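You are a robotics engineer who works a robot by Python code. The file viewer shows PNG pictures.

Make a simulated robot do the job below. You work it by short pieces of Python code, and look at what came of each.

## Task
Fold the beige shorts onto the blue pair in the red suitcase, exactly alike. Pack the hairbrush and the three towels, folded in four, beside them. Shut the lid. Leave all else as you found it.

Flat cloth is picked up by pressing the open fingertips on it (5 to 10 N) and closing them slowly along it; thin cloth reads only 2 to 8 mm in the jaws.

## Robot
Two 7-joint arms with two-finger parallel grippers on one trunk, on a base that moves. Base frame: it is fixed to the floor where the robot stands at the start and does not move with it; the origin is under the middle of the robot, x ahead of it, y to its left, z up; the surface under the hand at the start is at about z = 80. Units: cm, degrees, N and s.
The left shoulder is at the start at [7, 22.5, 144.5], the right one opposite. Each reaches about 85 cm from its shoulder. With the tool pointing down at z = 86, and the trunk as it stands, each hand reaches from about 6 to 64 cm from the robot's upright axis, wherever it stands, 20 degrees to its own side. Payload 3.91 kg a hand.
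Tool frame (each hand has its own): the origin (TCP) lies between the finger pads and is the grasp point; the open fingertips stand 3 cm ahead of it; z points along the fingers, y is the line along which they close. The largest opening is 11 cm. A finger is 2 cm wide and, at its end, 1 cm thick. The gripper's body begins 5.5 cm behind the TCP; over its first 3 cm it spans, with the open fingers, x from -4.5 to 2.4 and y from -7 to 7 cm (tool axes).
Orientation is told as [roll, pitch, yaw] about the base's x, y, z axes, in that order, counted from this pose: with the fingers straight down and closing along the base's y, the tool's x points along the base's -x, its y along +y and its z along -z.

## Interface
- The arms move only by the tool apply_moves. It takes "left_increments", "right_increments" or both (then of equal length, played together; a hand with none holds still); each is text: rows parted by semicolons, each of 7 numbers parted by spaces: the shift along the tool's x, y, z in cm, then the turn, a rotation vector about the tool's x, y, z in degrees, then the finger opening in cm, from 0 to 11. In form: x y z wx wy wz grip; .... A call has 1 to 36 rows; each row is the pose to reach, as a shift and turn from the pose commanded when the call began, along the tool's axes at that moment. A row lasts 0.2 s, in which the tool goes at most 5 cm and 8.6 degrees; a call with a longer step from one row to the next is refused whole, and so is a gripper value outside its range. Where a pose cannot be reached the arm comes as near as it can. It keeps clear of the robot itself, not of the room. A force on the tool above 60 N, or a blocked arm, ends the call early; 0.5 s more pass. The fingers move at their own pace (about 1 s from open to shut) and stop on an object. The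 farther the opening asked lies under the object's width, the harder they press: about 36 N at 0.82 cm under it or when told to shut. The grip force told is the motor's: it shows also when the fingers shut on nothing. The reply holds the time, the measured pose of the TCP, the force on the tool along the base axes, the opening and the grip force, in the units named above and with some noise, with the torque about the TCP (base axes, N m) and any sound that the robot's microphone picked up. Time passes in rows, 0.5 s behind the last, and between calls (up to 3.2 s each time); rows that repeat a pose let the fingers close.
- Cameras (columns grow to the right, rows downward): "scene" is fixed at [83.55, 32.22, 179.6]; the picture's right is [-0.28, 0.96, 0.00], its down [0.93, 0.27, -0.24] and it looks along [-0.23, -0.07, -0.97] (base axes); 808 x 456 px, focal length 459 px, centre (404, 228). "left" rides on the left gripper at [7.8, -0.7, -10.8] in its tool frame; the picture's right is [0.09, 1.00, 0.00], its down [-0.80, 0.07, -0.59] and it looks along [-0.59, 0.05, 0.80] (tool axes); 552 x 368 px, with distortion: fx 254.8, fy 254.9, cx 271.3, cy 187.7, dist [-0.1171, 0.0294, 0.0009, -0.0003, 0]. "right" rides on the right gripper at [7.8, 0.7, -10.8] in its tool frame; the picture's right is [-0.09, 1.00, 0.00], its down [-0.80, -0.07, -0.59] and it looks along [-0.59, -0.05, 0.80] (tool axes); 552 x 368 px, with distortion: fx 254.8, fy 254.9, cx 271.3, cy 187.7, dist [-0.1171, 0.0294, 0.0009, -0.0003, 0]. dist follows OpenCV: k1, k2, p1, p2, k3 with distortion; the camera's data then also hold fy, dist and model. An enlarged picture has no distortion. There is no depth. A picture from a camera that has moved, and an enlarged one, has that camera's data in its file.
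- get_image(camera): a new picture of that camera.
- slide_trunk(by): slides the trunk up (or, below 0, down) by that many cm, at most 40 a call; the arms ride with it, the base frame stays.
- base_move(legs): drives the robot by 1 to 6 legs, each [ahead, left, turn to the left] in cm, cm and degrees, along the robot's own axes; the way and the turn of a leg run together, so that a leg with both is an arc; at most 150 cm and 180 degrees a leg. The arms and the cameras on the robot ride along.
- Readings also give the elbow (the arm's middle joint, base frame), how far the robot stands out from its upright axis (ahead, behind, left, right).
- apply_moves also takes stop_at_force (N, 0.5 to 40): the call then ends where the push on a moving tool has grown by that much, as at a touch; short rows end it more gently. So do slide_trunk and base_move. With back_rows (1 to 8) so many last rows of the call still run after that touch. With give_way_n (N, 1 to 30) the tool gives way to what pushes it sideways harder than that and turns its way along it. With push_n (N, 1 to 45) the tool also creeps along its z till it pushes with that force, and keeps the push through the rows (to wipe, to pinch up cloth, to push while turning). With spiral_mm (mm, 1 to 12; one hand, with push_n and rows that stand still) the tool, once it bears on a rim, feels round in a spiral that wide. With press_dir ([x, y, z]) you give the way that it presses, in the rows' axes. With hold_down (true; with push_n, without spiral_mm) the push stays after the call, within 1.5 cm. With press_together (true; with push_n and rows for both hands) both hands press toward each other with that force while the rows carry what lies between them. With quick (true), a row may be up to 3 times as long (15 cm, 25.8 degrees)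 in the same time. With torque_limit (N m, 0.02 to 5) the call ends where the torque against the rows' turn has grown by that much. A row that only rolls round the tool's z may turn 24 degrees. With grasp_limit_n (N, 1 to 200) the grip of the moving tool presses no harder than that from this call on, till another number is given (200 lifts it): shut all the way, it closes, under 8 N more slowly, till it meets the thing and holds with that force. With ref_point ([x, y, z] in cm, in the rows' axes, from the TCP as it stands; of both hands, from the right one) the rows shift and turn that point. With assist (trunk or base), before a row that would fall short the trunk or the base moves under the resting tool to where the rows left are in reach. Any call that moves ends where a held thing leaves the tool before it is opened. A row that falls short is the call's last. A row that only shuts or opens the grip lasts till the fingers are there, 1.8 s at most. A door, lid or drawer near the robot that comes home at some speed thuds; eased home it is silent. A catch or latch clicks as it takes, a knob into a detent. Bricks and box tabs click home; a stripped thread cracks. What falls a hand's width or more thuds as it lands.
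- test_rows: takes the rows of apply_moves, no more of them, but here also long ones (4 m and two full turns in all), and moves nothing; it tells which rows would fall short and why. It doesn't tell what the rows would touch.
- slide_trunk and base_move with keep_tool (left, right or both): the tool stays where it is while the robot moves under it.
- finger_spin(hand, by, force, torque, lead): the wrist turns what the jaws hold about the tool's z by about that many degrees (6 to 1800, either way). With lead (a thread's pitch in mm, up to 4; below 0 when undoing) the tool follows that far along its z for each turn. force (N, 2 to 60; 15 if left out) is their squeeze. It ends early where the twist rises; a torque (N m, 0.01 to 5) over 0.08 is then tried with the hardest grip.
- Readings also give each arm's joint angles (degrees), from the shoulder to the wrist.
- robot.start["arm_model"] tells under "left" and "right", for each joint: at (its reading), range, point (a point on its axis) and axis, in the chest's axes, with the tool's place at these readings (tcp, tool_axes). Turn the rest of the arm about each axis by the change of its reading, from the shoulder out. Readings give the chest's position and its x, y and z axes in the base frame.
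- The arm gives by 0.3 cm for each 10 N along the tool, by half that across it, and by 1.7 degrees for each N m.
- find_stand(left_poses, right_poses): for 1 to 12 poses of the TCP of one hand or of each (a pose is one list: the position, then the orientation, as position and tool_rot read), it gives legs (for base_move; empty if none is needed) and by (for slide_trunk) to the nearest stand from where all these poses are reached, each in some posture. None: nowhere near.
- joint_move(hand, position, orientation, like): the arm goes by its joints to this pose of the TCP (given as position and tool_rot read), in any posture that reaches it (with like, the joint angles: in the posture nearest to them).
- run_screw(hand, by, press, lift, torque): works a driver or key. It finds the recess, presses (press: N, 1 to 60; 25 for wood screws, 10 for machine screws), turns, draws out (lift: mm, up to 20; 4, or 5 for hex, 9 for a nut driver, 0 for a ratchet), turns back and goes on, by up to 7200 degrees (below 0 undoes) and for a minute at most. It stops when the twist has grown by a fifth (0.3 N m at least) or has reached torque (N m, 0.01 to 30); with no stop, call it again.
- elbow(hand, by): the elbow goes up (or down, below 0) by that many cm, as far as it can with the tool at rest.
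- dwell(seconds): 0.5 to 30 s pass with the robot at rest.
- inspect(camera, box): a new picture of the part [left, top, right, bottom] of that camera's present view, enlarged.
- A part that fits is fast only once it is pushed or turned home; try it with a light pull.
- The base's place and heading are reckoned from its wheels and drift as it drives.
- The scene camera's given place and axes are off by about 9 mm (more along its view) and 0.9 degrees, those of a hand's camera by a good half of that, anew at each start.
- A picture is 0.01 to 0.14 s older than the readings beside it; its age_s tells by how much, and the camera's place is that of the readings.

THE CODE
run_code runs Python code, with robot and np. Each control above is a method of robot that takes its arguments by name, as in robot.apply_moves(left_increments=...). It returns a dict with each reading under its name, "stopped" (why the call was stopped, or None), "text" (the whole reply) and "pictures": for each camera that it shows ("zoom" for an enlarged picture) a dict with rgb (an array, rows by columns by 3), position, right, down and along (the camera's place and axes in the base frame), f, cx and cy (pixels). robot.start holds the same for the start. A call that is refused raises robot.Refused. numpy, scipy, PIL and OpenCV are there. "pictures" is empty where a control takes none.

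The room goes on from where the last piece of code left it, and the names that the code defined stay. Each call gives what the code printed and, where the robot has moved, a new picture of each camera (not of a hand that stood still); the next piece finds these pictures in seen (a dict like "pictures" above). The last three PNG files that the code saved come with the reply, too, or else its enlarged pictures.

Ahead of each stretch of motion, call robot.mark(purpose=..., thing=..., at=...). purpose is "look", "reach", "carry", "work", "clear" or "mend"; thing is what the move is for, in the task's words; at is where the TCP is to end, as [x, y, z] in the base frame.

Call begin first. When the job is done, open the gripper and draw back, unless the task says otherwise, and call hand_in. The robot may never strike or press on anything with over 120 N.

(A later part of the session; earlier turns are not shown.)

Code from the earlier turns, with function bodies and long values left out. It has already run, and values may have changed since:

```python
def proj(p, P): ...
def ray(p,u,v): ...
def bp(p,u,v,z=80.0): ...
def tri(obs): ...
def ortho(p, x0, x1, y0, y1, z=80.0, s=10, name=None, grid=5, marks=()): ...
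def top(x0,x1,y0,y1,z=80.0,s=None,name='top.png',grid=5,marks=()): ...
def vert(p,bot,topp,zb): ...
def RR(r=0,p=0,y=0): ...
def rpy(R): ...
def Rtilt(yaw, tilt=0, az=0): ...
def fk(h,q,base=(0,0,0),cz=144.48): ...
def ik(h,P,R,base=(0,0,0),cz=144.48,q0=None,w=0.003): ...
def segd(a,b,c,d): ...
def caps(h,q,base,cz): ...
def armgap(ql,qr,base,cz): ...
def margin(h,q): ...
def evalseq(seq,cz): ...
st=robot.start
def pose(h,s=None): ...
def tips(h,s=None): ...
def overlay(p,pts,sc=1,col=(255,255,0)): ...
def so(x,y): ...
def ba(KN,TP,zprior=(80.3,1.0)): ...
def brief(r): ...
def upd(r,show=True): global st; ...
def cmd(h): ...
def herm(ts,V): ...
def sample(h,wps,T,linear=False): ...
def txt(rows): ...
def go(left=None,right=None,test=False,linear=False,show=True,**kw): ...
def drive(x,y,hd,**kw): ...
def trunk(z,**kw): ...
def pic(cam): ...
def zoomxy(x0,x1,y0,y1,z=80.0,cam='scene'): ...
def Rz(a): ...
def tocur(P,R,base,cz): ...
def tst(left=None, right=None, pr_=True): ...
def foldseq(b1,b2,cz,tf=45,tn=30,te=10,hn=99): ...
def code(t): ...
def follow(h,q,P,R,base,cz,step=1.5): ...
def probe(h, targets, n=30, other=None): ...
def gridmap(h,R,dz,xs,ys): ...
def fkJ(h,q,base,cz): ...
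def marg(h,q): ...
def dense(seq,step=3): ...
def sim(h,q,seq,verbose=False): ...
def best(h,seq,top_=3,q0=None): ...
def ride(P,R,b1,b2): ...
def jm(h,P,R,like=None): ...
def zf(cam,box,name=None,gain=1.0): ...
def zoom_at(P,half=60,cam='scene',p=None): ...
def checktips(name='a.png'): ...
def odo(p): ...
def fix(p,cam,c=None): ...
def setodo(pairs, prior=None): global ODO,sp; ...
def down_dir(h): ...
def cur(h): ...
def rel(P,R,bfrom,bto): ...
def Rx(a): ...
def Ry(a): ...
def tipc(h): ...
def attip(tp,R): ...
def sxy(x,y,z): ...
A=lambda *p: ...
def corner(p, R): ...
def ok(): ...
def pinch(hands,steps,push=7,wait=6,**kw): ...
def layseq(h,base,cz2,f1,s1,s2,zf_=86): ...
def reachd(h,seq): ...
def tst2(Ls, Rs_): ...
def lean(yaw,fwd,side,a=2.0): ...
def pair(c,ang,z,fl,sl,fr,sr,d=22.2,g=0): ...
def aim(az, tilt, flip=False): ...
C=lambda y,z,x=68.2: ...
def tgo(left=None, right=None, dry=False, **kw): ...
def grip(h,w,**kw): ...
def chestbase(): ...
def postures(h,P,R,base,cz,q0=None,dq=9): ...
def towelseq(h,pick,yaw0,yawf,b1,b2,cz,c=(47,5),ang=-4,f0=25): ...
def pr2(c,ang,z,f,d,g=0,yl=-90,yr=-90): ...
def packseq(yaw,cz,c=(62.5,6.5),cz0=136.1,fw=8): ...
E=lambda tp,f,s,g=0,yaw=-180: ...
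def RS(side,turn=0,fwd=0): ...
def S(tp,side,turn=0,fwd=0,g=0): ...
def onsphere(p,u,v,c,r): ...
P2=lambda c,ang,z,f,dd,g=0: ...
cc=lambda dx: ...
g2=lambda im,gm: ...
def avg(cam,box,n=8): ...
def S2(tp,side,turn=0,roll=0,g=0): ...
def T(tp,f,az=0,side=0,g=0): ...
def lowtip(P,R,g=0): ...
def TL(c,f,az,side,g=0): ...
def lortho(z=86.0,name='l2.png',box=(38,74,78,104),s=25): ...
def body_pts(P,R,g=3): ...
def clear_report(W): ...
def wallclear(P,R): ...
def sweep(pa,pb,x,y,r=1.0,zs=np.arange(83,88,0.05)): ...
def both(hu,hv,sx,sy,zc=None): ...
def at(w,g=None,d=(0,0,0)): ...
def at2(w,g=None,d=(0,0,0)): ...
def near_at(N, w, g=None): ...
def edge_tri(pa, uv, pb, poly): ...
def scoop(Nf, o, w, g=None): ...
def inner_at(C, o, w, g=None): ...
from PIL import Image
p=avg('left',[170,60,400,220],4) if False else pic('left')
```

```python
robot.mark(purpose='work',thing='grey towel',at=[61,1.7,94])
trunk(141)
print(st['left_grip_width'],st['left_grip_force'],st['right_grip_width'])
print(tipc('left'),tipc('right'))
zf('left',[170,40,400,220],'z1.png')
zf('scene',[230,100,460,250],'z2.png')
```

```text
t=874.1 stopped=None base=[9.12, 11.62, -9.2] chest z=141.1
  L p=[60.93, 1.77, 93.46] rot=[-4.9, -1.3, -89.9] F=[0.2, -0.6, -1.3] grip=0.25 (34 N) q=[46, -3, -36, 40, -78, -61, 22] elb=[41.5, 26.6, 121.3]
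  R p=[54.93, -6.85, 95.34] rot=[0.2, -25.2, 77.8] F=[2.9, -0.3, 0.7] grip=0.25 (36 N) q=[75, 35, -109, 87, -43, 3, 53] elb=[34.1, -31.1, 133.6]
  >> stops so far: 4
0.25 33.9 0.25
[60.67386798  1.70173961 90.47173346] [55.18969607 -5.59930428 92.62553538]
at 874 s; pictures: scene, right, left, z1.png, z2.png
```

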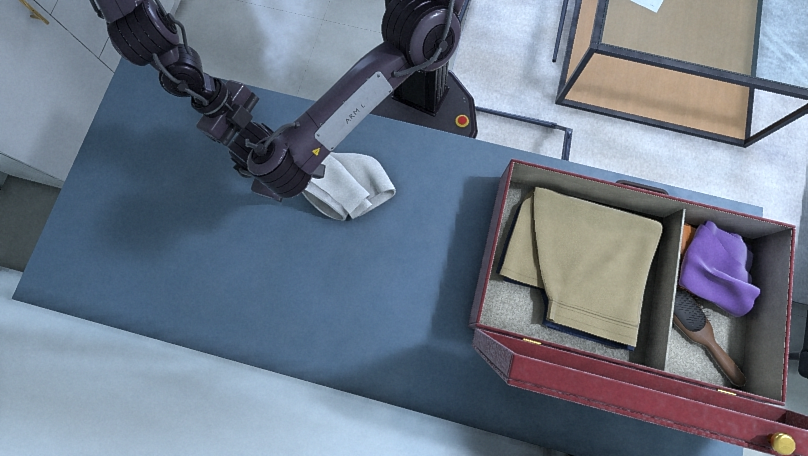

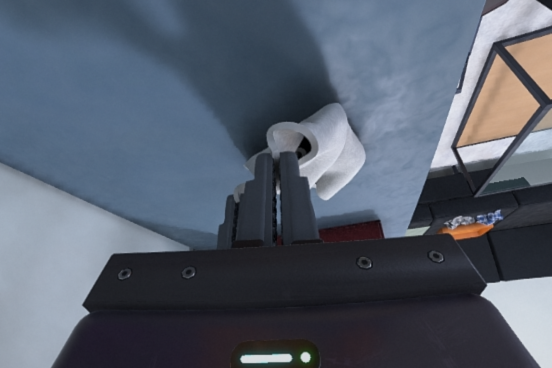

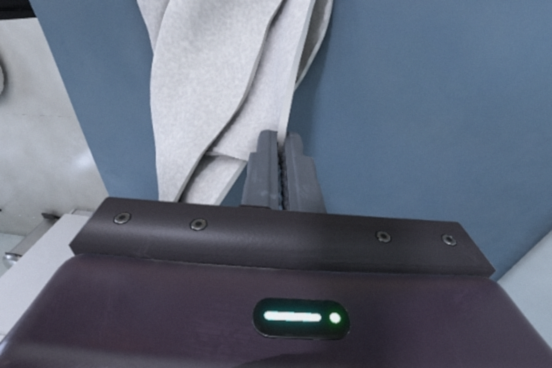

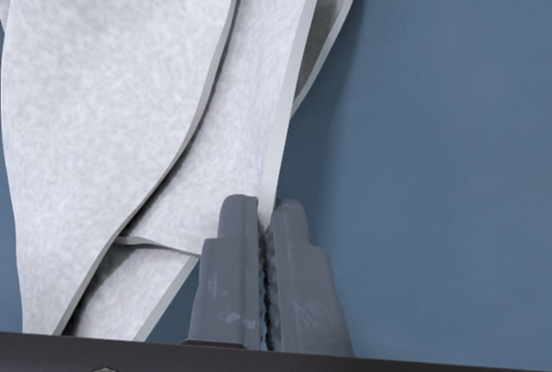

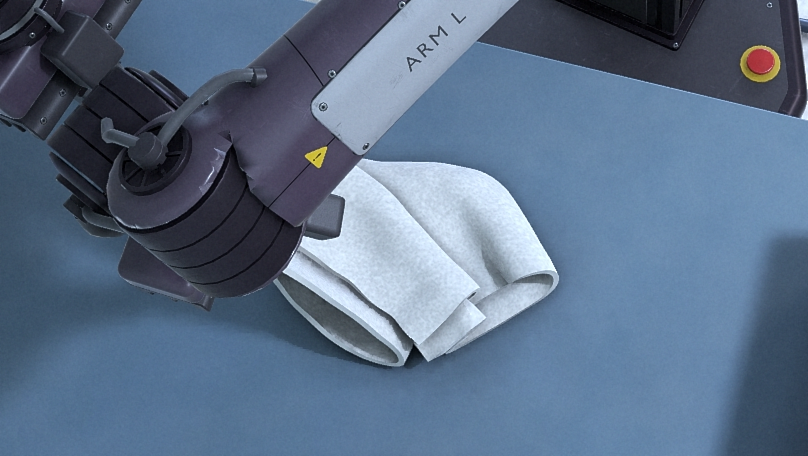

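```python
def W(tp,fx,sy,az,g=0):
    # lean given in the base's axes: fx leans the hand toward -x, sy toward -y
    R=Rx(sy)@Ry(-fx)@Rz(az)@Rtilt(-90); return (attip(tp,R),R,g)
L=[(1.3,)+W([57.5,4,101],5,-8,-15),(2.6,)+W([52,10,110],15,-12,-60),(3.8,)+W([52,20,114],22,-12,-120),(5.2,)+W([57,28,114],25,-15,-180)]
Rr=[(1.3,)+W([57,-7,103],5,25,172),(2.6,)+W([59,-9,111],15,22,176),(3.8,)+W([59,-11,114],22,20,180),(5.2,)+W([57,-12,114],25,18,180)]
tgo(L,Rr,dry=True)
for h,w in (('left',L),('right',Rr)):
    seq=[(e[1],e[2],chestbase(),st['chest position'][2]) for e in w]
    print(h,sim(h,st[h+'_joint angles'],seq,verbose=True))
```

```text
7.2 s every row is in reach
     [ 57.2   4.4 104. ] [ 61.  25. -71.  88. -84. -28.  50.] 0 j5 elb [ 45.  35. 128.]
     [ 51.2  10.6 112.8] [ 72.  45. -77. 124. -84. -24.  25.] 0 j5 elb [ 43.  44. 135.]
     [ 50.9  20.6 116.7] [ 75.  70. -74. 139. -78. -20. -44.] 5 j4 elb [ 35.  54. 139.]
     [ 55.7  28.7 116.6] [  73.   88.  -75.  131.  -61.  -13. -128.] 13 j4 elb [ 26.  57. 141.]
left ((0.0, 'j5', '0/22'), [array([ 61.05342301,  24.94115807, -71.46389359,  88.04596755,
       -84.        , -27.51214357,  49.70115704]), array([ 63.32674405,  28.39402615, -73.7665565 ,  94.84880838,
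       -84.        , -26.6697125 ,  46.86851537]), array([ 65.45880253,  31.7141444 , -75.44318835, 101.27808529,
       -84.        , -26.12695515,  43.48962365]), array([ 67.43875713,  34.97779509, -76.57827527, 107.39016481,
       -84.        , -25.72612119,  39.61316928]), array([ 69.22196798,  38.24688692, -77.17505602, 113.21898106,
       -84.        , -25.35321654,  35.25047115]), array([ 70.75770527,  41.57928568, -77.20621705, 118.78609943,
       -84.        , -24.89752304,  30.39580711]), array([ 71.97356415,  45.02760401, -76.60151807, 124.10164399,
       -84.        , -24.2478329 ,  25.03088419]), array([ 72.92158666,  47.48609768, -76.81447427, 126.09613889,
       -84.        , -23.82641221,  17.56172797]), array([ 73.56416466,  50.08510676, -76.69840678, 128.06644282,
       -84.        , -23.50917886,   9.79624826]), array([ 74.06401135,  52.87416491, -76.43788845, 130.01237756,
       -83.77411576, -23.20468888,   1.72629507]), array([ 74.46190495,  55.8810613 , -76.08065868, 131.9189634 ,
       -83.27938987, -22.8634662 ,  -6.67523752]), array([ 74.76030017,  59.12472807, -75.6335043 , 133.76437683,
       -82.49509193, -22.44505669, -15.43781008]), array([ 74.96208432,  62.61894478, -75.10700579, 135.52356374,
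       -81.39307261, -21.90438142, -24.58367585]), array([ 75.07517288,  66.36896285, -74.520985  , 137.16856043,
       -79.95348637, -21.19257071, -34.12190436]), array([ 75.11407484,  70.36697323, -73.90580249, 138.6689876 ,
       -78.17207105, -20.25968378, -44.0427487 ]), array([ 74.67784282,  73.41943333, -73.90660489, 138.06585542,
       -75.75616072, -19.80529432, -56.22448816]), array([ 74.24758331,  76.37598494, -73.98268199, 137.32619753,
       -73.22436316, -19.15948254, -68.43237863]), array([ 73.83606591,  79.18949801, -74.13237444, 136.43784003,
       -70.64591179, -18.30278619, -80.61146917]), array([ 73.45257183,  81.81512739, -74.3456854 , 135.38944305,
       -68.09483259, -17.22517486, -92.71003655]), array([  73.10277292,   84.21301024,  -74.60532371,  134.1717112 ,
        -65.64477448,  -15.92769124, -104.68210039]), array([  72.78873797,   86.35119276,  -74.88904007,  132.77785046,
        -63.3625747 ,  -14.42156232, -116.49163782]), array([  72.50957698,   88.20711962,  -75.17265578,  131.20373838,
        -61.30381366,  -12.72656429, -128.11511751])])
     [ 56.7  -8.3 105.7] [  85.   38. -105.   93.  -51.    9.   55.] 33 j5 elb [ 33. -37. 139.]
     [ 58.2 -10.1 113.7] [  94.   45. -102.  103.  -54.    3.   57.] 30 j5 elb [ 31. -39. 142.]
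     [ 57.9 -12.  116.6] [  97.   50. -102.  110.  -54.   -3.   54.] 30 j5 elb [ 28. -41. 143.]
     [ 55.7 -12.8 116.6] [  97.   55. -102.  117.  -54.   -9.   55.] 27 j4 elb [ 26. -42. 143.]
right ((26.7, 'j4', '6/7'), [array([  85.13992962,   38.2280828 , -104.83368843,   92.93051752,
        -51.06214052,    9.25345035,   55.26469578]), array([  87.99634219,   40.61546831, -103.90602819,   96.81467368,
        -51.96564646,    6.82914871,   55.88448858]), array([  90.83227278,   42.77559324, -102.94446215,  100.23849109,
        -52.97758714,    4.68916329,   56.38423843]), array([  93.63614699,   44.7102603 , -101.94203446,  103.2007991 ,
        -54.06553868,    2.81922742,   56.74901973]), array([  95.37533994,   47.5574781 , -101.8103    ,  106.95982204,
        -53.94433641,   -0.24527017,   55.59801194]), array([  97.04512538,   50.39114847, -101.65551284,  110.4821436 ,
        -53.79899559,   -3.17260709,   54.21211726]), array([  97.49011376,   54.68618315, -102.37285384,  117.26041495,
        -53.64556846,   -8.7544419 ,   55.00333987])])
at 874 s; pictures: scene
```

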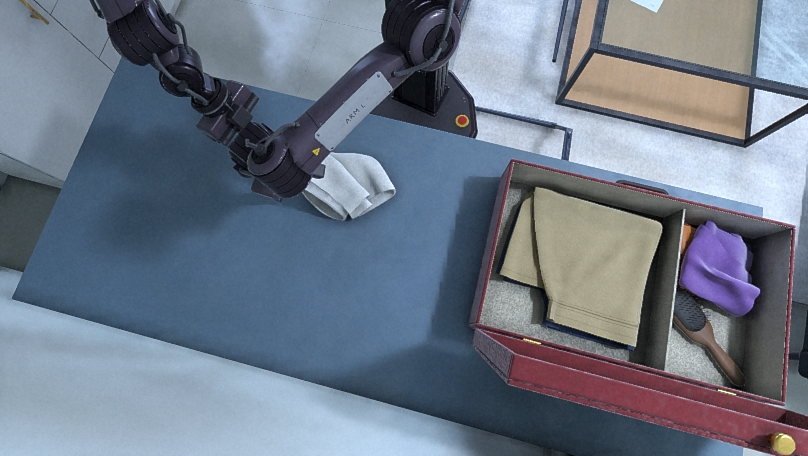

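```python
robot.mark(purpose='work',thing='grey towel',at=[52,14,117])
L=[(1.2,)+W([57.5,4,101],5,-8,-15),(2.4,)+W([53,9,110.5],15,-12,-55),(3.4,)+W([52,15,114.5],20,-12,-95)]
Rr=[(1.2,)+W([57,-7,103],5,25,172),(2.4,)+W([59,-9,111.5],15,22,176),(3.4,)+W([60,-11,114.5],22,20,180)]
tgo(L,Rr)
zf('scene',[200,60,500,280],'z2.png')
```

```text
t=881.4 stopped=None base=[9.12, 11.62, -9.2] chest z=140.8
  L p=[50.9, 15.66, 117.27] rot=[10.7, 20.8, 179.5] F=[0.7, -2.8, -2.7] grip=0.25 (34 N) q=[108, 55, -108, 136, -67, -15, -4] elb=[40.9, 53.1, 145.7]
  R p=[58.77, -11.86, 117.24] rot=[-22.2, -19.9, 90.4] F=[2.5, 0.9, -2.2] grip=0.25 (36 N) q=[99, 50, -101, 109, -57, -2, 54] elb=[29.1, -36.4, 143.5]
  >> left joints allow a turn about the tool's z of: [180.0, -170.0] | right joints allow a turn about the tool's z of: [130.0, -230.0] | stops so far: 4
at 882 s; pictures: scene, right, left, z2.png
```

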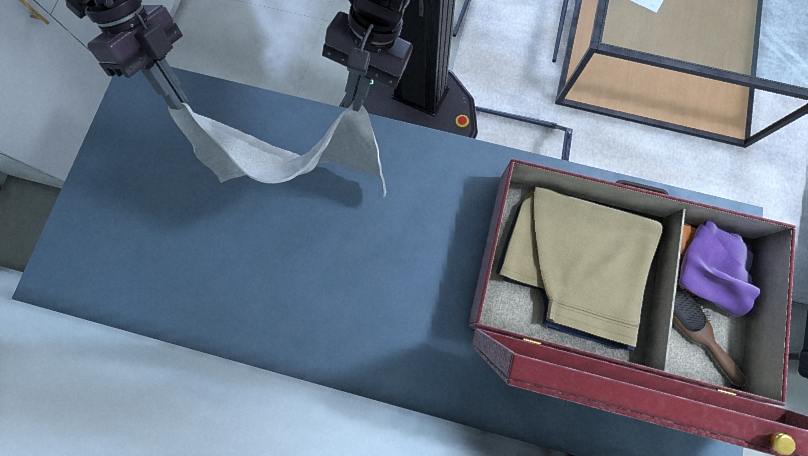

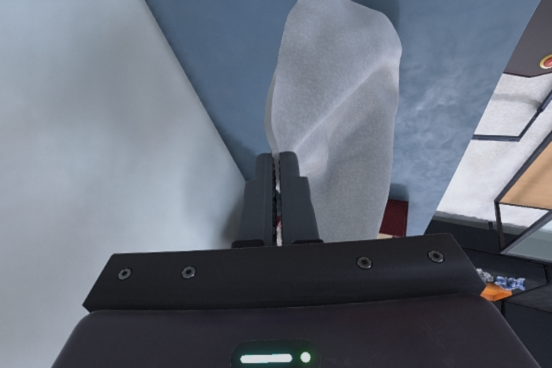

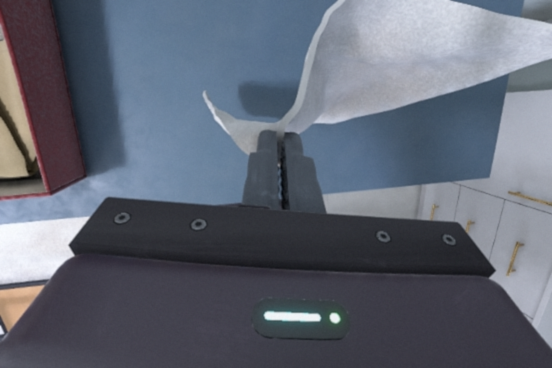

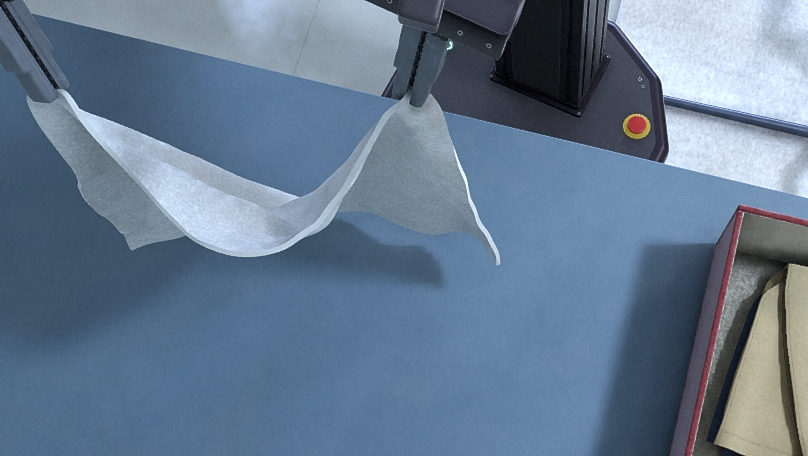

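```python
robot.mark(purpose='work',thing='grey towel',at=[63,29.5,116])
L=[(1.3,)+W([58,22.5,114.2],20,-13,-138),(2.6,)+W([64,28.8,113],20,-15,-180)]
Rr=[(1.3,)+W([62.5,-11.6,114.2],21,19,180),(2.6,)+W([64,-12,113],20,18,180)]
tgo(L,Rr)
zf('scene',[170,60,520,290],'z2.png')
print(tipc('left'),tipc('right'))
```

```text
t=885.8 stopped=None base=[9.12, 11.62, -9.2] chest z=141.0
  L p=[62.72, 29.4, 115.87] rot=[-20.2, 15.1, 90.0] F=[-0.5, -5.1, -1.2] grip=0.25 (34 N) q=[112, 74, -120, 114, -55, -2, -130] elb=[33.2, 59.3, 143.4]
  R p=[62.9, -12.73, 115.79] rot=[-20.2, -18.0, 90.2] F=[1.4, 0.5, -2.2] grip=0.25 (37 N) q=[98, 44, -102, 97, -57, 1, 48] elb=[31.9, -34.3, 143.4]
  >> left joints allow a turn about the tool's z of: [50.0, -300.0] | right joints allow a turn about the tool's z of: [130.0, -230.0] | stops so far: 4
[ 64.   28.8 113. ] [ 64. -12. 113.]
at 886 s; pictures: scene, right, left, z2.png
```

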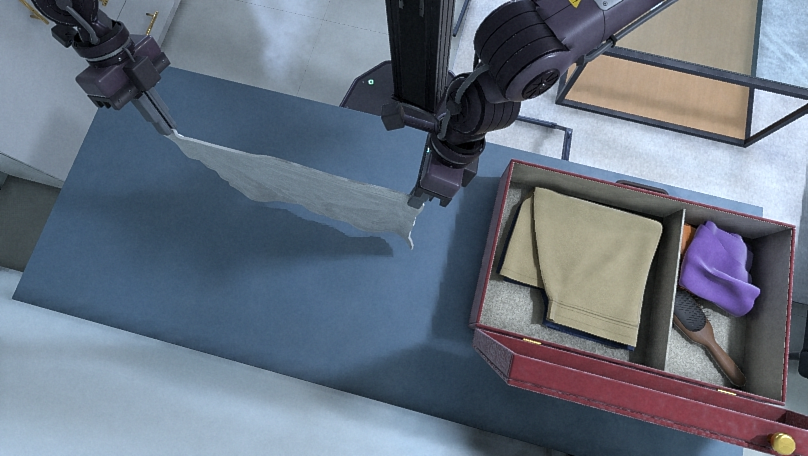

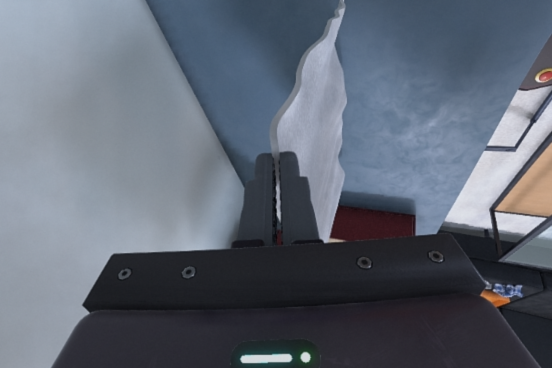

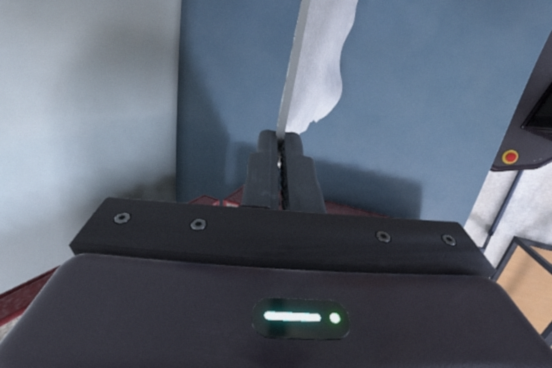

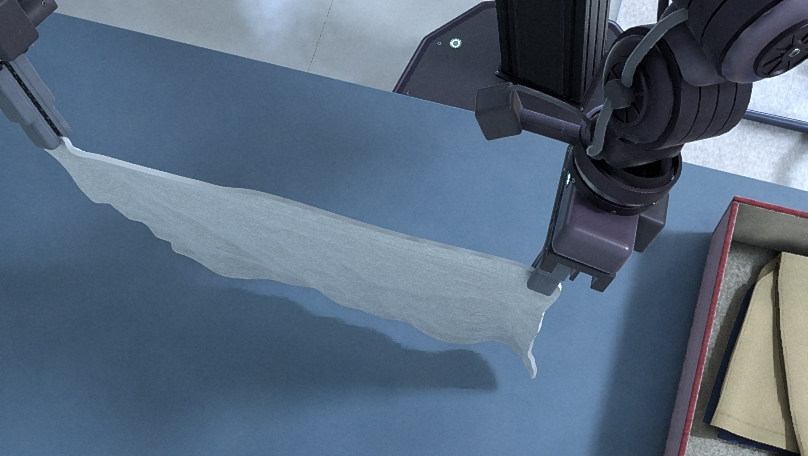

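```python
robot.mark(purpose='work',thing='grey towel',at=[43,29.5,96])
pts=[(0.9,63.2,109.0,17),(1.8,58.5,105.0,13),(3.0,50.5,99.0,6),(4.2,43.0,93.5,0)]
L=[(t,)+W([x,28.9,z],f,-15,-180) for t,x,z,f in pts]
Rr=[(t,)+W([x,-12,z],f,18,180) for t,x,z,f in pts]
tgo(L,Rr,dry=True)
for h,w in (('left',L),('right',Rr)):
    seq=[(e[1],e[2],chestbase(),st['chest position'][2]) for e in w]
    print(h,sim(h,st[h+'_joint angles'],seq,verbose=True)[0])
```

```text
4.2 s every row is in reach
     [ 62.3  29.6 111.8] [ 109.   72. -122.  110.  -53.   -1. -133.] 25 j3 elb [ 34.  54. 144.]
     [ 57.8  29.7 107.8] [ 105.   75. -125.  114.  -51.   -3. -133.] 22 j3 elb [ 32.  55. 142.]
     [ 50.2  29.7 101.9] [  99.   78. -130.  119.  -46.   -6. -136.] 17 j3 elb [ 31.  56. 141.]
     [43.  29.7 96.4] [  91.   77. -136.  120.  -39.   -9. -139.] 11 j3 elb [ 31.  56. 140.]
left (11.3, 'j3', '10/11')
     [ 62.3 -12.9 111.7] [  93.   41. -104.   93.  -53.    2.   46.] 31 j5 elb [ 32. -38. 142.]
     [ 57.8 -12.9 107.8] [  89.   44. -106.   99.  -52.    1.   46.] 32 j5 elb [ 31. -39. 140.]
     [ 50.2 -12.9 101.8] [  84.   48. -110.  105.  -50.   -2.   46.] 34 j5 elb [ 29. -40. 138.]
     [ 43.  -12.9  96.4] [  78.   50. -115.  108.  -47.   -5.   43.] 32 j3 elb [ 28. -41. 136.]
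right (30.6, 'j5', '0/11')
at 887 s; pictures: scene
```

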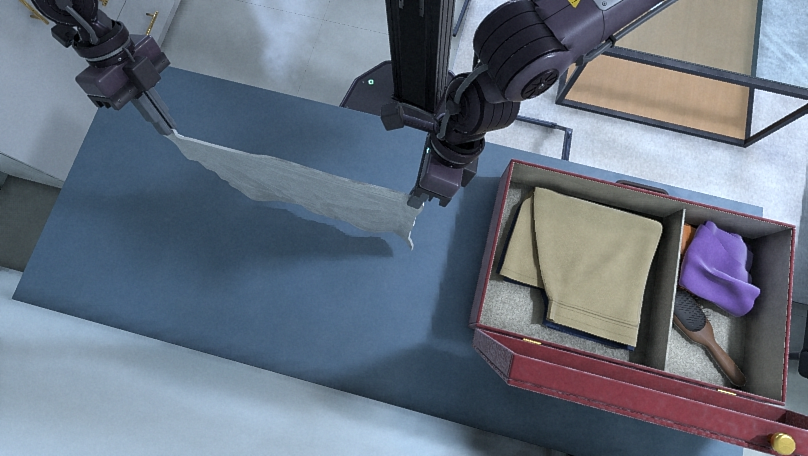

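```python
tgo(L,Rr)
top(34,70,-20,40,80.4,18,'top.png',5)
```

```text
t=891.9 stopped=None base=[9.12, 11.62, -9.2] chest z=141.1
  L p=[42.85, 29.57, 96.52] rot=[-0.7, 14.8, 90.2] F=[0.6, -4.3, -1.4] grip=0.25 (34 N) q=[78, 78, -123, 120, -38, -12, -139] elb=[31.6, 60.1, 138.0]
  R p=[42.93, -12.8, 96.44] rot=[-0.4, -18.1, 90.1] F=[2.6, 2.8, -3.5] grip=0.25 (36 N) q=[79, 52, -115, 110, -48, -6, 43] elb=[27.7, -37.1, 136.2]
  >> left joints allow a turn about the tool's z of: [40.0, -300.0] | right joints allow a turn about the tool's z of: [140.0, -220.0] | stops so far: 4
at 892 s; pictures: scene, right, left, top.png
```

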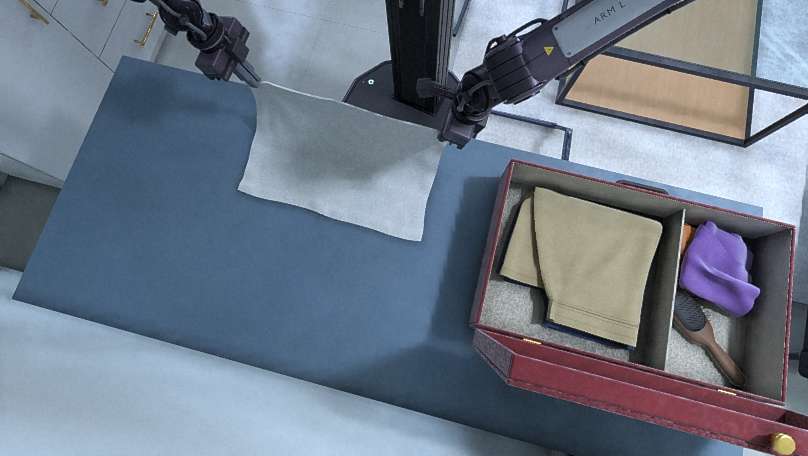

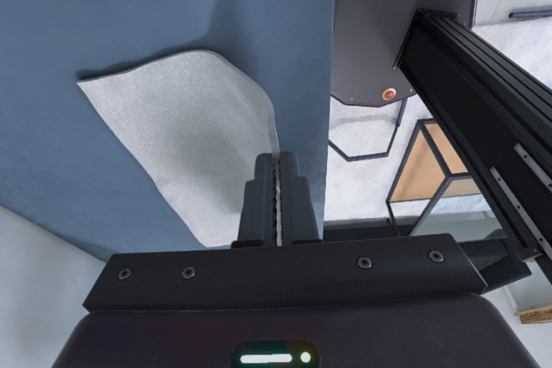

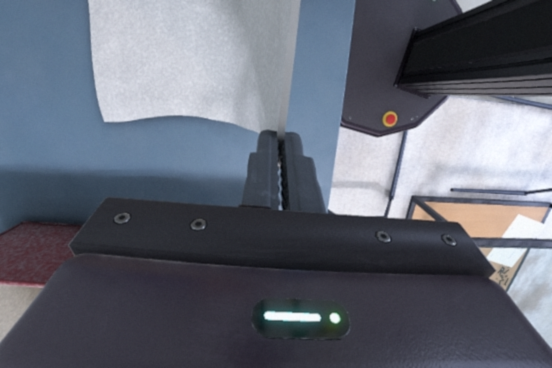

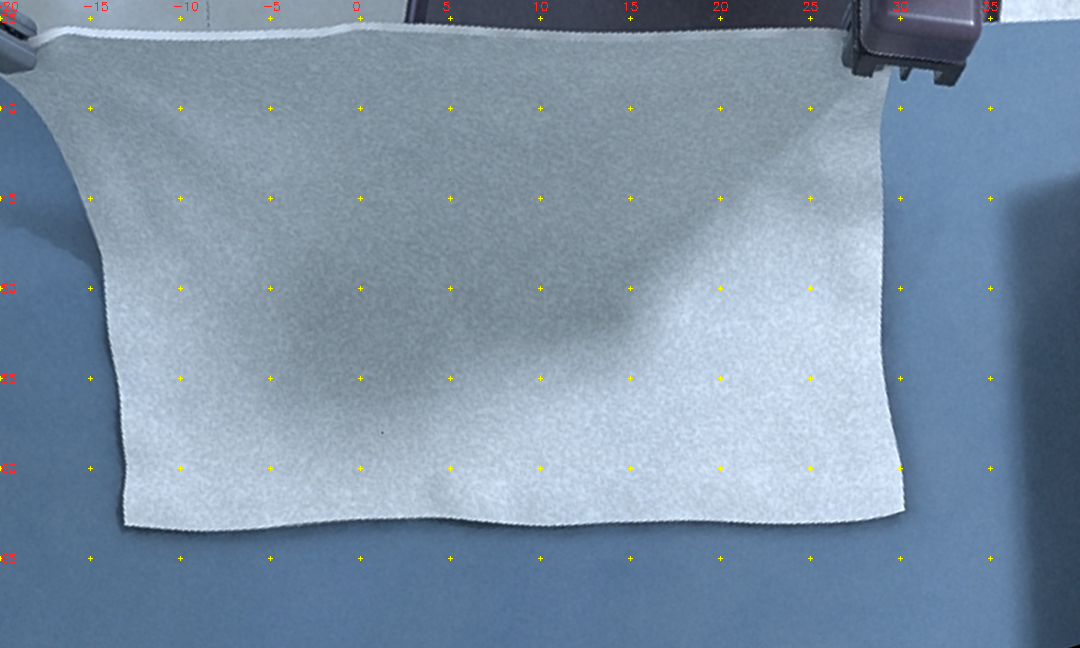

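```python
pl=pic('left'); pr=pic('right')
a=ortho(pl,54,68,22,36,80.4,35,'oa.png',1,())
b=ortho(pr,54,68,-20,-6,80.4,35,'ob.png',1,())
A=Image.open('oa.png');B=Image.open('ob.png');C=Image.new('RGB',(A.width+B.width,A.height));C.paste(B,(0,0));C.paste(A,(B.width,0));C.save('oc.png')
zf('right',[220,130,340,250],'z1.png')
zf('scene',[225,55,285,105],'z2.png')
```

```text
at 892 s; pictures: oc.png, z1.png, z2.png
```

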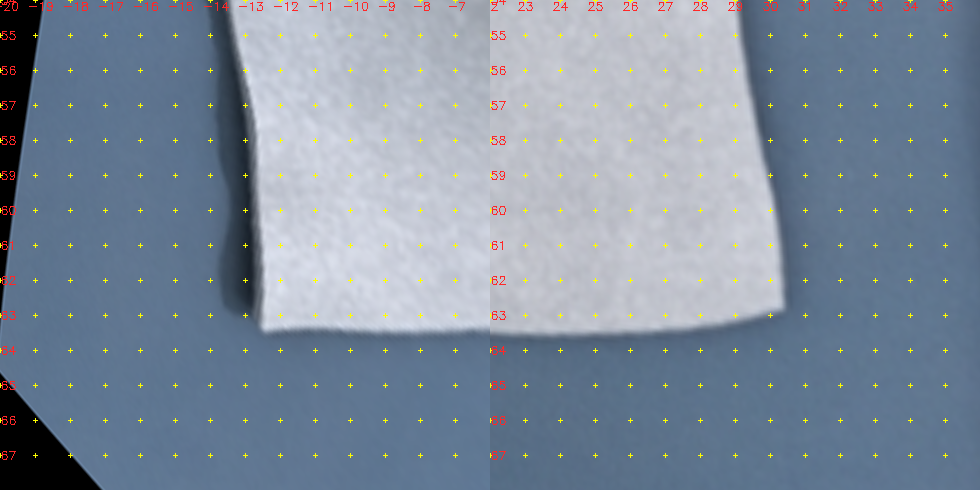

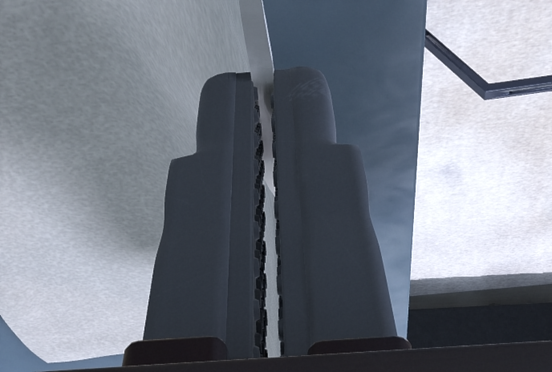

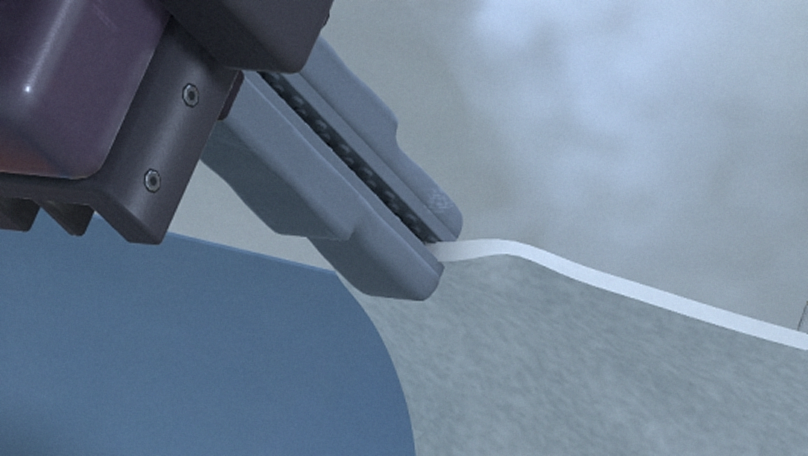

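```python
robot.mark(purpose='work',thing='grey towel',at=[62.4,30,84.5])
trunk(131,keep_tool='both')
pts=[(0.9,49,92.5,0),(1.7,55,90,-2),(2.5,59.7,86.2,-4),(3.2,62.2,82.8,-5),(3.8,62.45,81.7,-5)]
L=[(t,)+W([x,28.9+0.5*min(1,t/2.5),z],f,-15+7*min(1,t/3.2),-180) for t,x,z,f in pts]
Rr=[(t,)+W([x+0.1,-12+0.3*min(1,t/2.5),z],f,18-8*min(1,t/3.2),180) for t,x,z,f in pts]
tgo(L,Rr,dry=True)
for h,w in (('left',L),('right',Rr)):
    seq=[(e[1],e[2],chestbase(),st['chest position'][2]) for e in w]
    print(h,sim(h,st[h+'_joint angles'],seq,verbose=True)[0])
```

```text
t=894.5 stopped=None base=[9.12, 11.62, -9.2] chest z=131.0
  L p=[42.86, 29.56, 96.5] rot=[-0.6, 14.9, 90.3] F=[2.2, -3.5, -2.1] grip=0.25 (34 N) q=[92, 88, -116, 133, -58, -6, -131] elb=[26.8, 61.9, 129.8]
  R p=[42.94, -12.84, 96.5] rot=[-0.4, -18.2, 90.1] F=[1.7, 2.6, -3.8] grip=0.25 (36 N) q=[92, 58, -111, 121, -60, 1, 52] elb=[25.7, -38.6, 130.6]
  >> stops so far: 4
3.8 s every row is in reach
     [49.  29.8 95.4] [  93.   78. -114.  120.  -61.   -1. -132.] 23 j5 elb [ 31.  56. 131.]
     [55.1 29.8 92.9] [  91.   66. -115.  104.  -60.    4. -134.] 24 j5 elb [ 37.  53. 130.]
     [59.9 29.9 89.2] [  87.   54. -116.   87.  -58.    9. -138.] 26 j5 elb [ 41.  49. 129.]
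     [62.5 29.8 85.8] [  83.   46. -117.   75.  -56.   12. -140.] 28 j5 elb [ 43.  45. 127.]
     [62.7 29.8 84.7] [  81.   45. -118.   73.  -55.   13. -141.] 29 j5 elb [ 44.  45. 127.]
left (22.8, 'j5', '0/10')
     [ 49.1 -12.7  95.4] [  90.   46. -110.  106.  -59.    5.   50.] 25 j5 elb [ 30. -39. 130.]
     [ 55.2 -12.5  92.9] [  88.   34. -111.   87.  -60.   11.   45.] 24 j5 elb [ 35. -35. 130.]
     [ 60.  -12.3  89.1] [  85.   21. -115.   66.  -59.   18.   39.] 25 j5 elb [ 38. -29. 127.]
     [ 62.6 -12.2  85.7] [  80.   11. -119.   48.  -59.   23.   34.] 25 j5 elb [ 40. -24. 125.]
     [ 62.8 -12.2  84.6] [  79.    9. -120.   45.  -58.   24.   33.] 26 j5 elb [ 40. -23. 124.]
right (24.5, 'j5', '3/10')
at 895 s; pictures: scene
```

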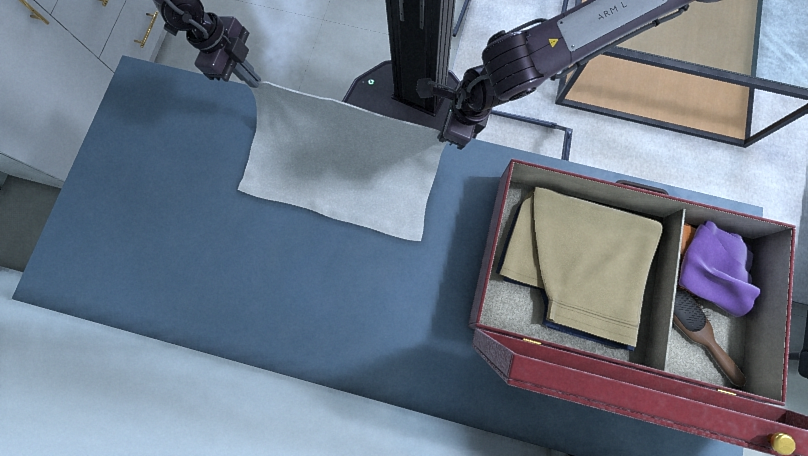

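```python
tgo(L,Rr)
top(40,70,-20,40,80.6,18,'top.png',5)
pl=pic('left'); pr=pic('right')
a=ortho(pl,54,68,20,34,80.5,35,'oa.png',1,())
b=ortho(pr,54,68,-20,-6,80.5,35,'ob.png',1,())
A=Image.open('oa.png');B=Image.open('ob.png');C=Image.new('RGB',(A.width+B.width,A.height));C.paste(B,(0,0));C.paste(A,(B.width,0));C.save('oc.png')
top(40,70,-20,40,80.6,18,'top.png',5)
```

```text
t=898.8 stopped=None base=[9.12, 11.62, -9.2] chest z=130.9
  L p=[62.71, 29.6, 84.6] rot=[5.3, 8.2, 89.7] F=[0.9, -2.6, 0.0] grip=0.25 (34 N) q=[80, 44, -117, 74, -53, 13, -140] elb=[44.5, 48.6, 125.8]
  R p=[62.84, -12.12, 84.46] rot=[4.9, -10.0, 89.9] F=[1.3, 2.0, -2.3] grip=0.25 (36 N) q=[80, 12, -118, 48, -60, 21, 33] elb=[40.3, -20.7, 124.3]
  >> left joints allow a turn about the tool's z of: [50.0, -330.0] | right joints allow a turn about the tool's z of: [170.0, -220.0] | stops so far: 4
at 899 s; pictures: scene, right, left, ob.png, oc.png, top.png
```

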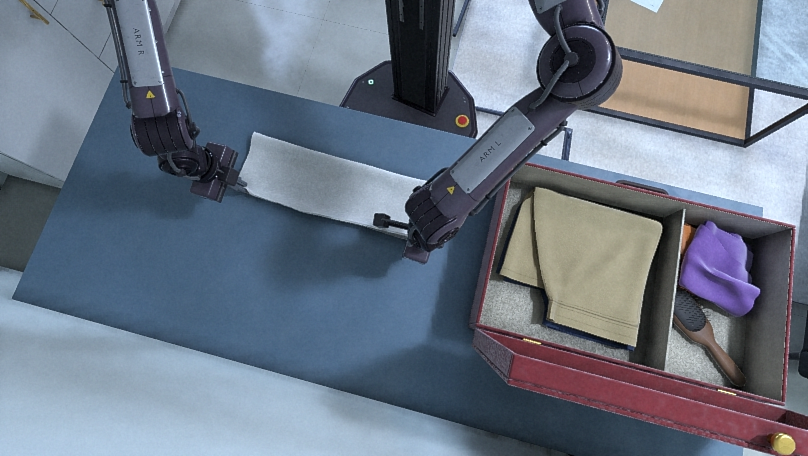

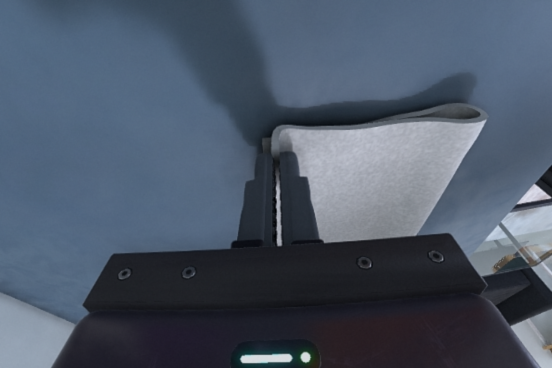

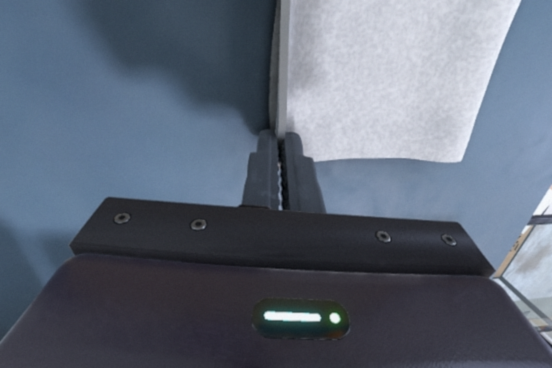

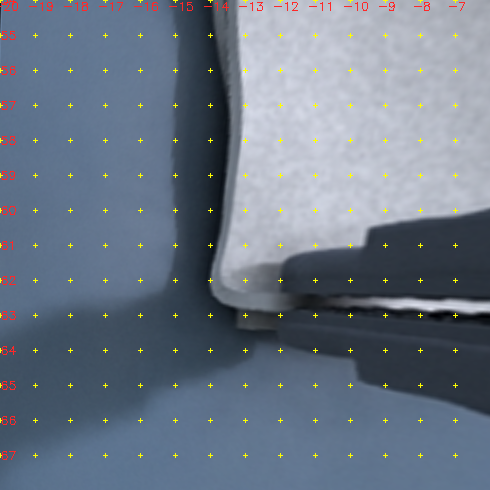

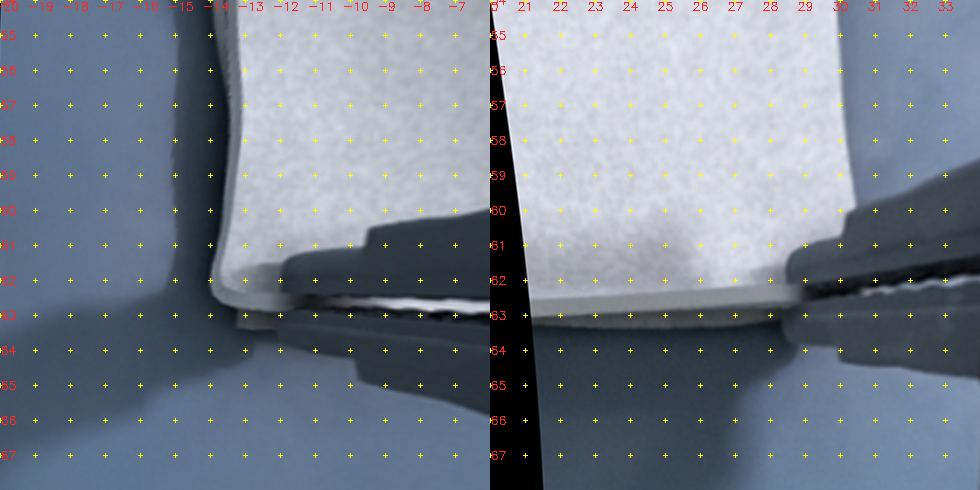

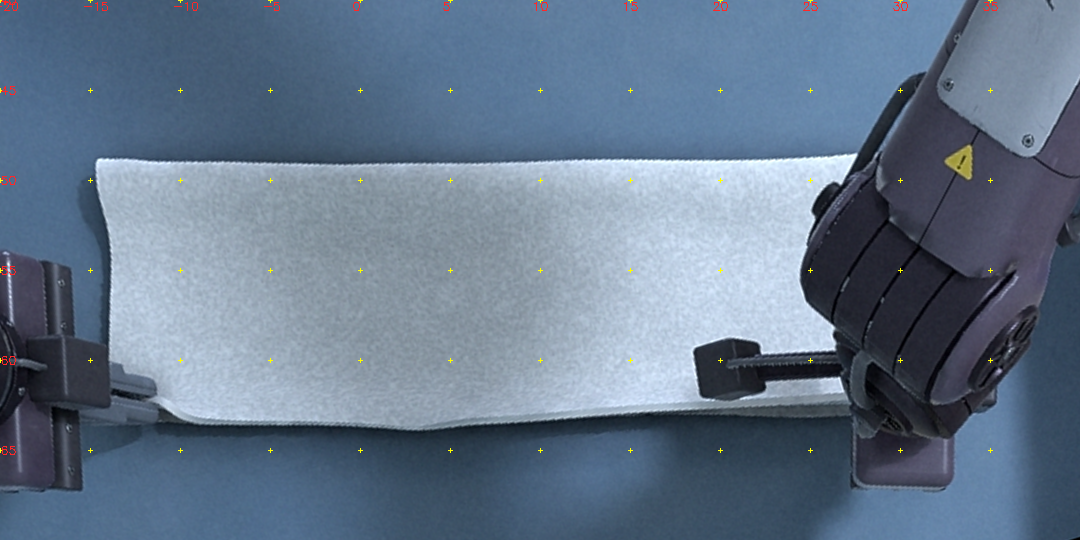

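```python
import linecache
ks=[k for k in linecache.cache.keys() if not k.endswith('.py') or 'site-packages' not in k and 'lib/python' not in k]
print(len(ks),ks[:3],ks[-3:])
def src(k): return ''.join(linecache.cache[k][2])
idx=[i for i,k in enumerate(ks) if 'scoop(' in src(k) or 'pinch(' in src(k)]
print(idx)
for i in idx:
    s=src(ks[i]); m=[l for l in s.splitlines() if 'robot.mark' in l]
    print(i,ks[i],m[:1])
```

```text
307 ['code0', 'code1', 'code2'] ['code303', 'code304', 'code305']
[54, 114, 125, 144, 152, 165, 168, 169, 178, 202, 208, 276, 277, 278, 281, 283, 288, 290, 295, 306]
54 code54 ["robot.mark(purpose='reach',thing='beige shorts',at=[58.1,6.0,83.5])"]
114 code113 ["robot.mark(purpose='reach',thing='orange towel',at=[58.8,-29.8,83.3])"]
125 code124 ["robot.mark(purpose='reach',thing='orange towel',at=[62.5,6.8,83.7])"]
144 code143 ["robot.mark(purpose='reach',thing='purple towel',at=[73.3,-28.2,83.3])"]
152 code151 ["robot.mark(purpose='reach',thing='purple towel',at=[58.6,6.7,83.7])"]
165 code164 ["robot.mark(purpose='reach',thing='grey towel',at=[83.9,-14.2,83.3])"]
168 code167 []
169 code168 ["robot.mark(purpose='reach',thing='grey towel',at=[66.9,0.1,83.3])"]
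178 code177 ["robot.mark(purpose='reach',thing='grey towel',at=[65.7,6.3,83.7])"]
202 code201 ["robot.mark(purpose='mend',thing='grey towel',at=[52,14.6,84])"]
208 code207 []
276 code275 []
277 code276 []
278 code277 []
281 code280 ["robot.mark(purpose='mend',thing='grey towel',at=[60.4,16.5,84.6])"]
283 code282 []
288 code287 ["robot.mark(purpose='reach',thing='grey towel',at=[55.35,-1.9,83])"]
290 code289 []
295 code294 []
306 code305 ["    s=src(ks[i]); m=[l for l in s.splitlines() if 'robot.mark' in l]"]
at 899 s; pictures: none, as the robot has not moved
```

```python
robot.mark(purpose='clear',thing='grey towel',at=[62.6,29.8,88])
L=[(0.7,)+W([62.5,29.4,81.7],-5,-8,-180,3.5),(1.0,)+W([62.5,29.4,81.8],-5,-8,-180,3.5),(1.8,)+W([62.3,29.6,86],-3,-8,-178,4.5)]
Rr=[(0.7,)+W([62.6,-11.7,81.7],-5,10,180,3.5),(1.0,)+W([62.6,-11.7,81.8],-5,10,180,3.5),(1.8,)+W([62.2,-12.5,86],-3,10,180,3.5)]
tgo(L,Rr); ok()
robot.mark(purpose='reach',thing='grey towel',at=[56.8,29,92])
L=[(1.3,)+W([59.5,29.3,89.5],0,-9,-135,5),(2.6,)+T([56.8,28.4,89],9,-90,0,5.0)]
Rr=[(1.3,)+W([57,-21,93],5,14,165,3.5),(2.6,)+W([52,-30,100],10,14,150,3.5)]
tgo(L,Rr); ok()
top(40,70,-20,40,80.8,18,'top.png',5)
pl=pic('left'); ortho(pl,46,68,16,38,80.8,35,'oa.png',1,())
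```

```text
t=902.6 stopped=None base=[9.12, 11.62, -9.2] chest z=130.9
  L p=[62.48, 29.97, 88.79] rot=[3.5, 7.8, 91.9] F=[0.4, -1.9, -2.1] grip=4.50 (0 N) q=[85, 50, -115, 82, -57, 10, -136] elb=[43.1, 51.0, 127.9]
  R p=[62.26, -13.12, 88.73] rot=[3.5, -9.7, 90.3] F=[2.5, -1.2, -2.9] grip=3.53 (0 N) q=[85, 19, -114, 60, -63, 17, 35] elb=[39.4, -24.2, 127.1]
  >> left joints allow a turn about the tool's z of: [50.0, -320.0] | right joints allow a turn about the tool's z of: [160.0, -220.0] | stops so far: 4
t=906.8 stopped=None base=[9.12, 11.62, -9.2] chest z=131.0
  L p=[56.87, 28.85, 91.81] rot=[9.0, -0.3, 179.8] F=[1.9, 0.4, -1.1] grip=4.82 (0 N) q=[78, 62, -101, 100, -62, -2, -45] elb=[38.5, 55.6, 127.0]
  R p=[51.53, -30.73, 102.85] rot=[-1.6, -16.7, 59.4] F=[2.7, -2.5, -2.7] grip=3.53 (0 N) q=[99, 70, -104, 102, -70, 9, 54] elb=[19.7, -40.8, 132.0]
  >> left joints allow a turn about the tool's z of: [140.0, -210.0] | right joints allow a turn about the tool's z of: [120.0, -230.0] | stops so far: 4
at 907 s; pictures: scene, right, left, top.png, oa.png
```

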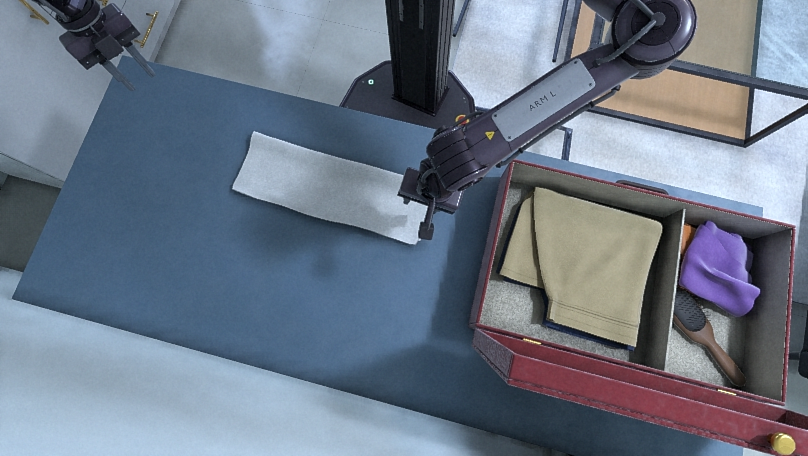

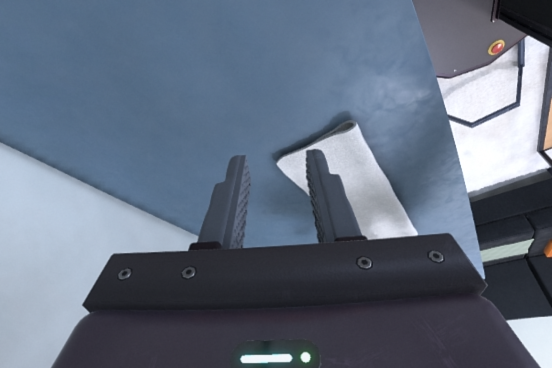

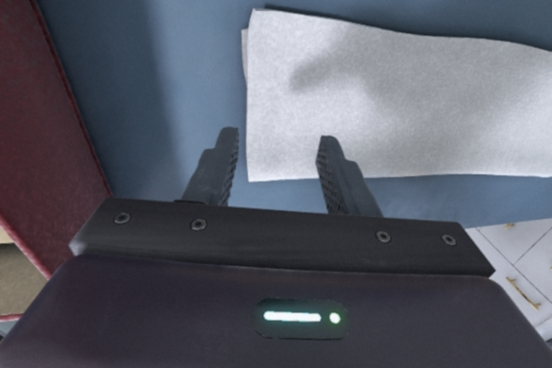

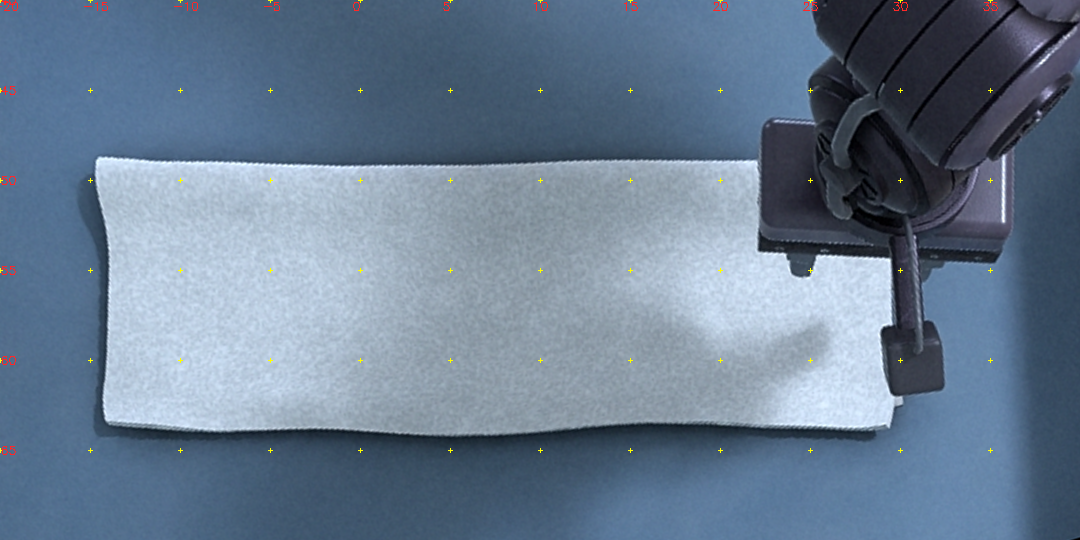

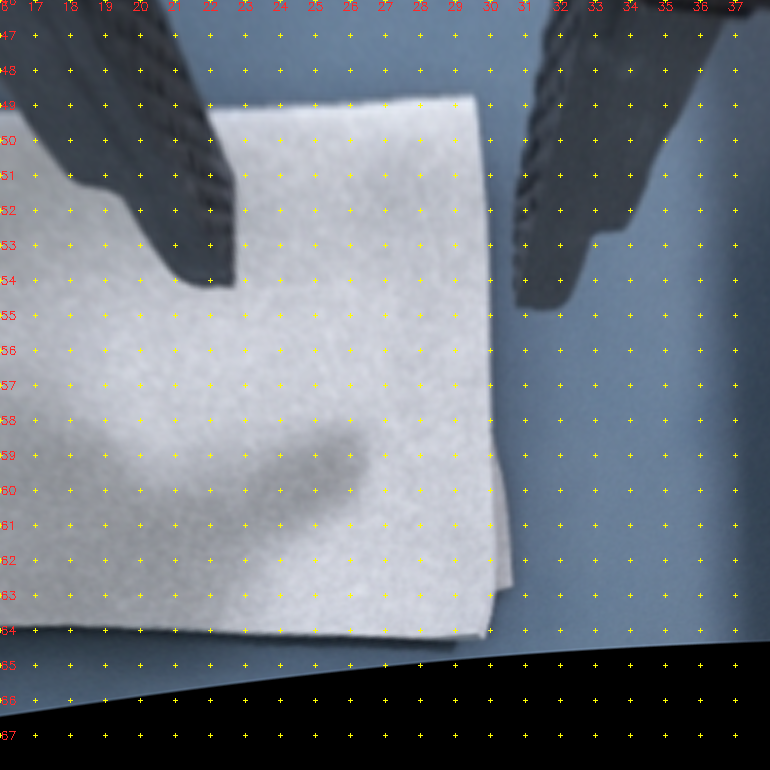

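```python
tgo([(1.1,)+T([56.8,28.35,80.95],9,-90,0,4.8)]); ok()
print(tips('left').round(2)[[0,3,4,7]],st['left_ft_force'])
pinch(['left'],[3.8,2.8,1.6,0],wait=4,grasp_limit_n=30)
print(tipc('left'))
zl=zf('left',[170,20,400,215],'a.png')
```

```text
t=908.3 stopped=None base=[9.12, 11.62, -9.2] chest z=131.0
  L p=[56.8, 28.83, 83.75] rot=[9.0, -0.4, 179.7] F=[1.2, -1.1, -0.4] grip=4.82 (0 N) q=[69, 56, -104, 91, -52, -3, -50] elb=[39.9, 53.6, 123.7]
  R p=[51.55, -30.74, 102.87] rot=[-1.6, -16.7, 59.4] F=[2.9, -2.5, -2.7] grip=3.53 (0 N) q=[99, 70, -104, 102, -71, 9, 54] elb=[19.7, -40.8, 132.0]
  >> left joints allow a turn about the tool's z of: [140.0, -230.0] | stops so far: 4
[[55.79 30.75 80.42]
 [55.79 31.73 80.26]
 [55.77 25.99 81.17]
 [55.76 25.   81.33]] [1.2, -1.1, -0.4]
t=912.1 stopped=None base=[9.12, 11.62, -9.2] chest z=131.0
  L p=[56.91, 28.6, 83.43] rot=[9.7, -0.1, 179.6] F=[0.3, -2.2, 8.2] grip=0.83 (26 N) q=[68, 56, -104, 90, -51, -3, -50] elb=[39.9, 53.5, 123.4]
  R p=[51.51, -30.76, 102.88] rot=[-1.7, -16.7, 59.4] F=[3.5, -2.2, -3.0] grip=3.53 (0 N) q=[99, 70, -104, 102, -70, 9, 54] elb=[19.7, -40.8, 132.1]
  >> left joints allow a turn about the tool's z of: [140.0, -230.0] | stops so far: 4
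[56.90131019 28.09458021 80.4728941 ]
at 912 s; pictures: scene, left, a.png
```

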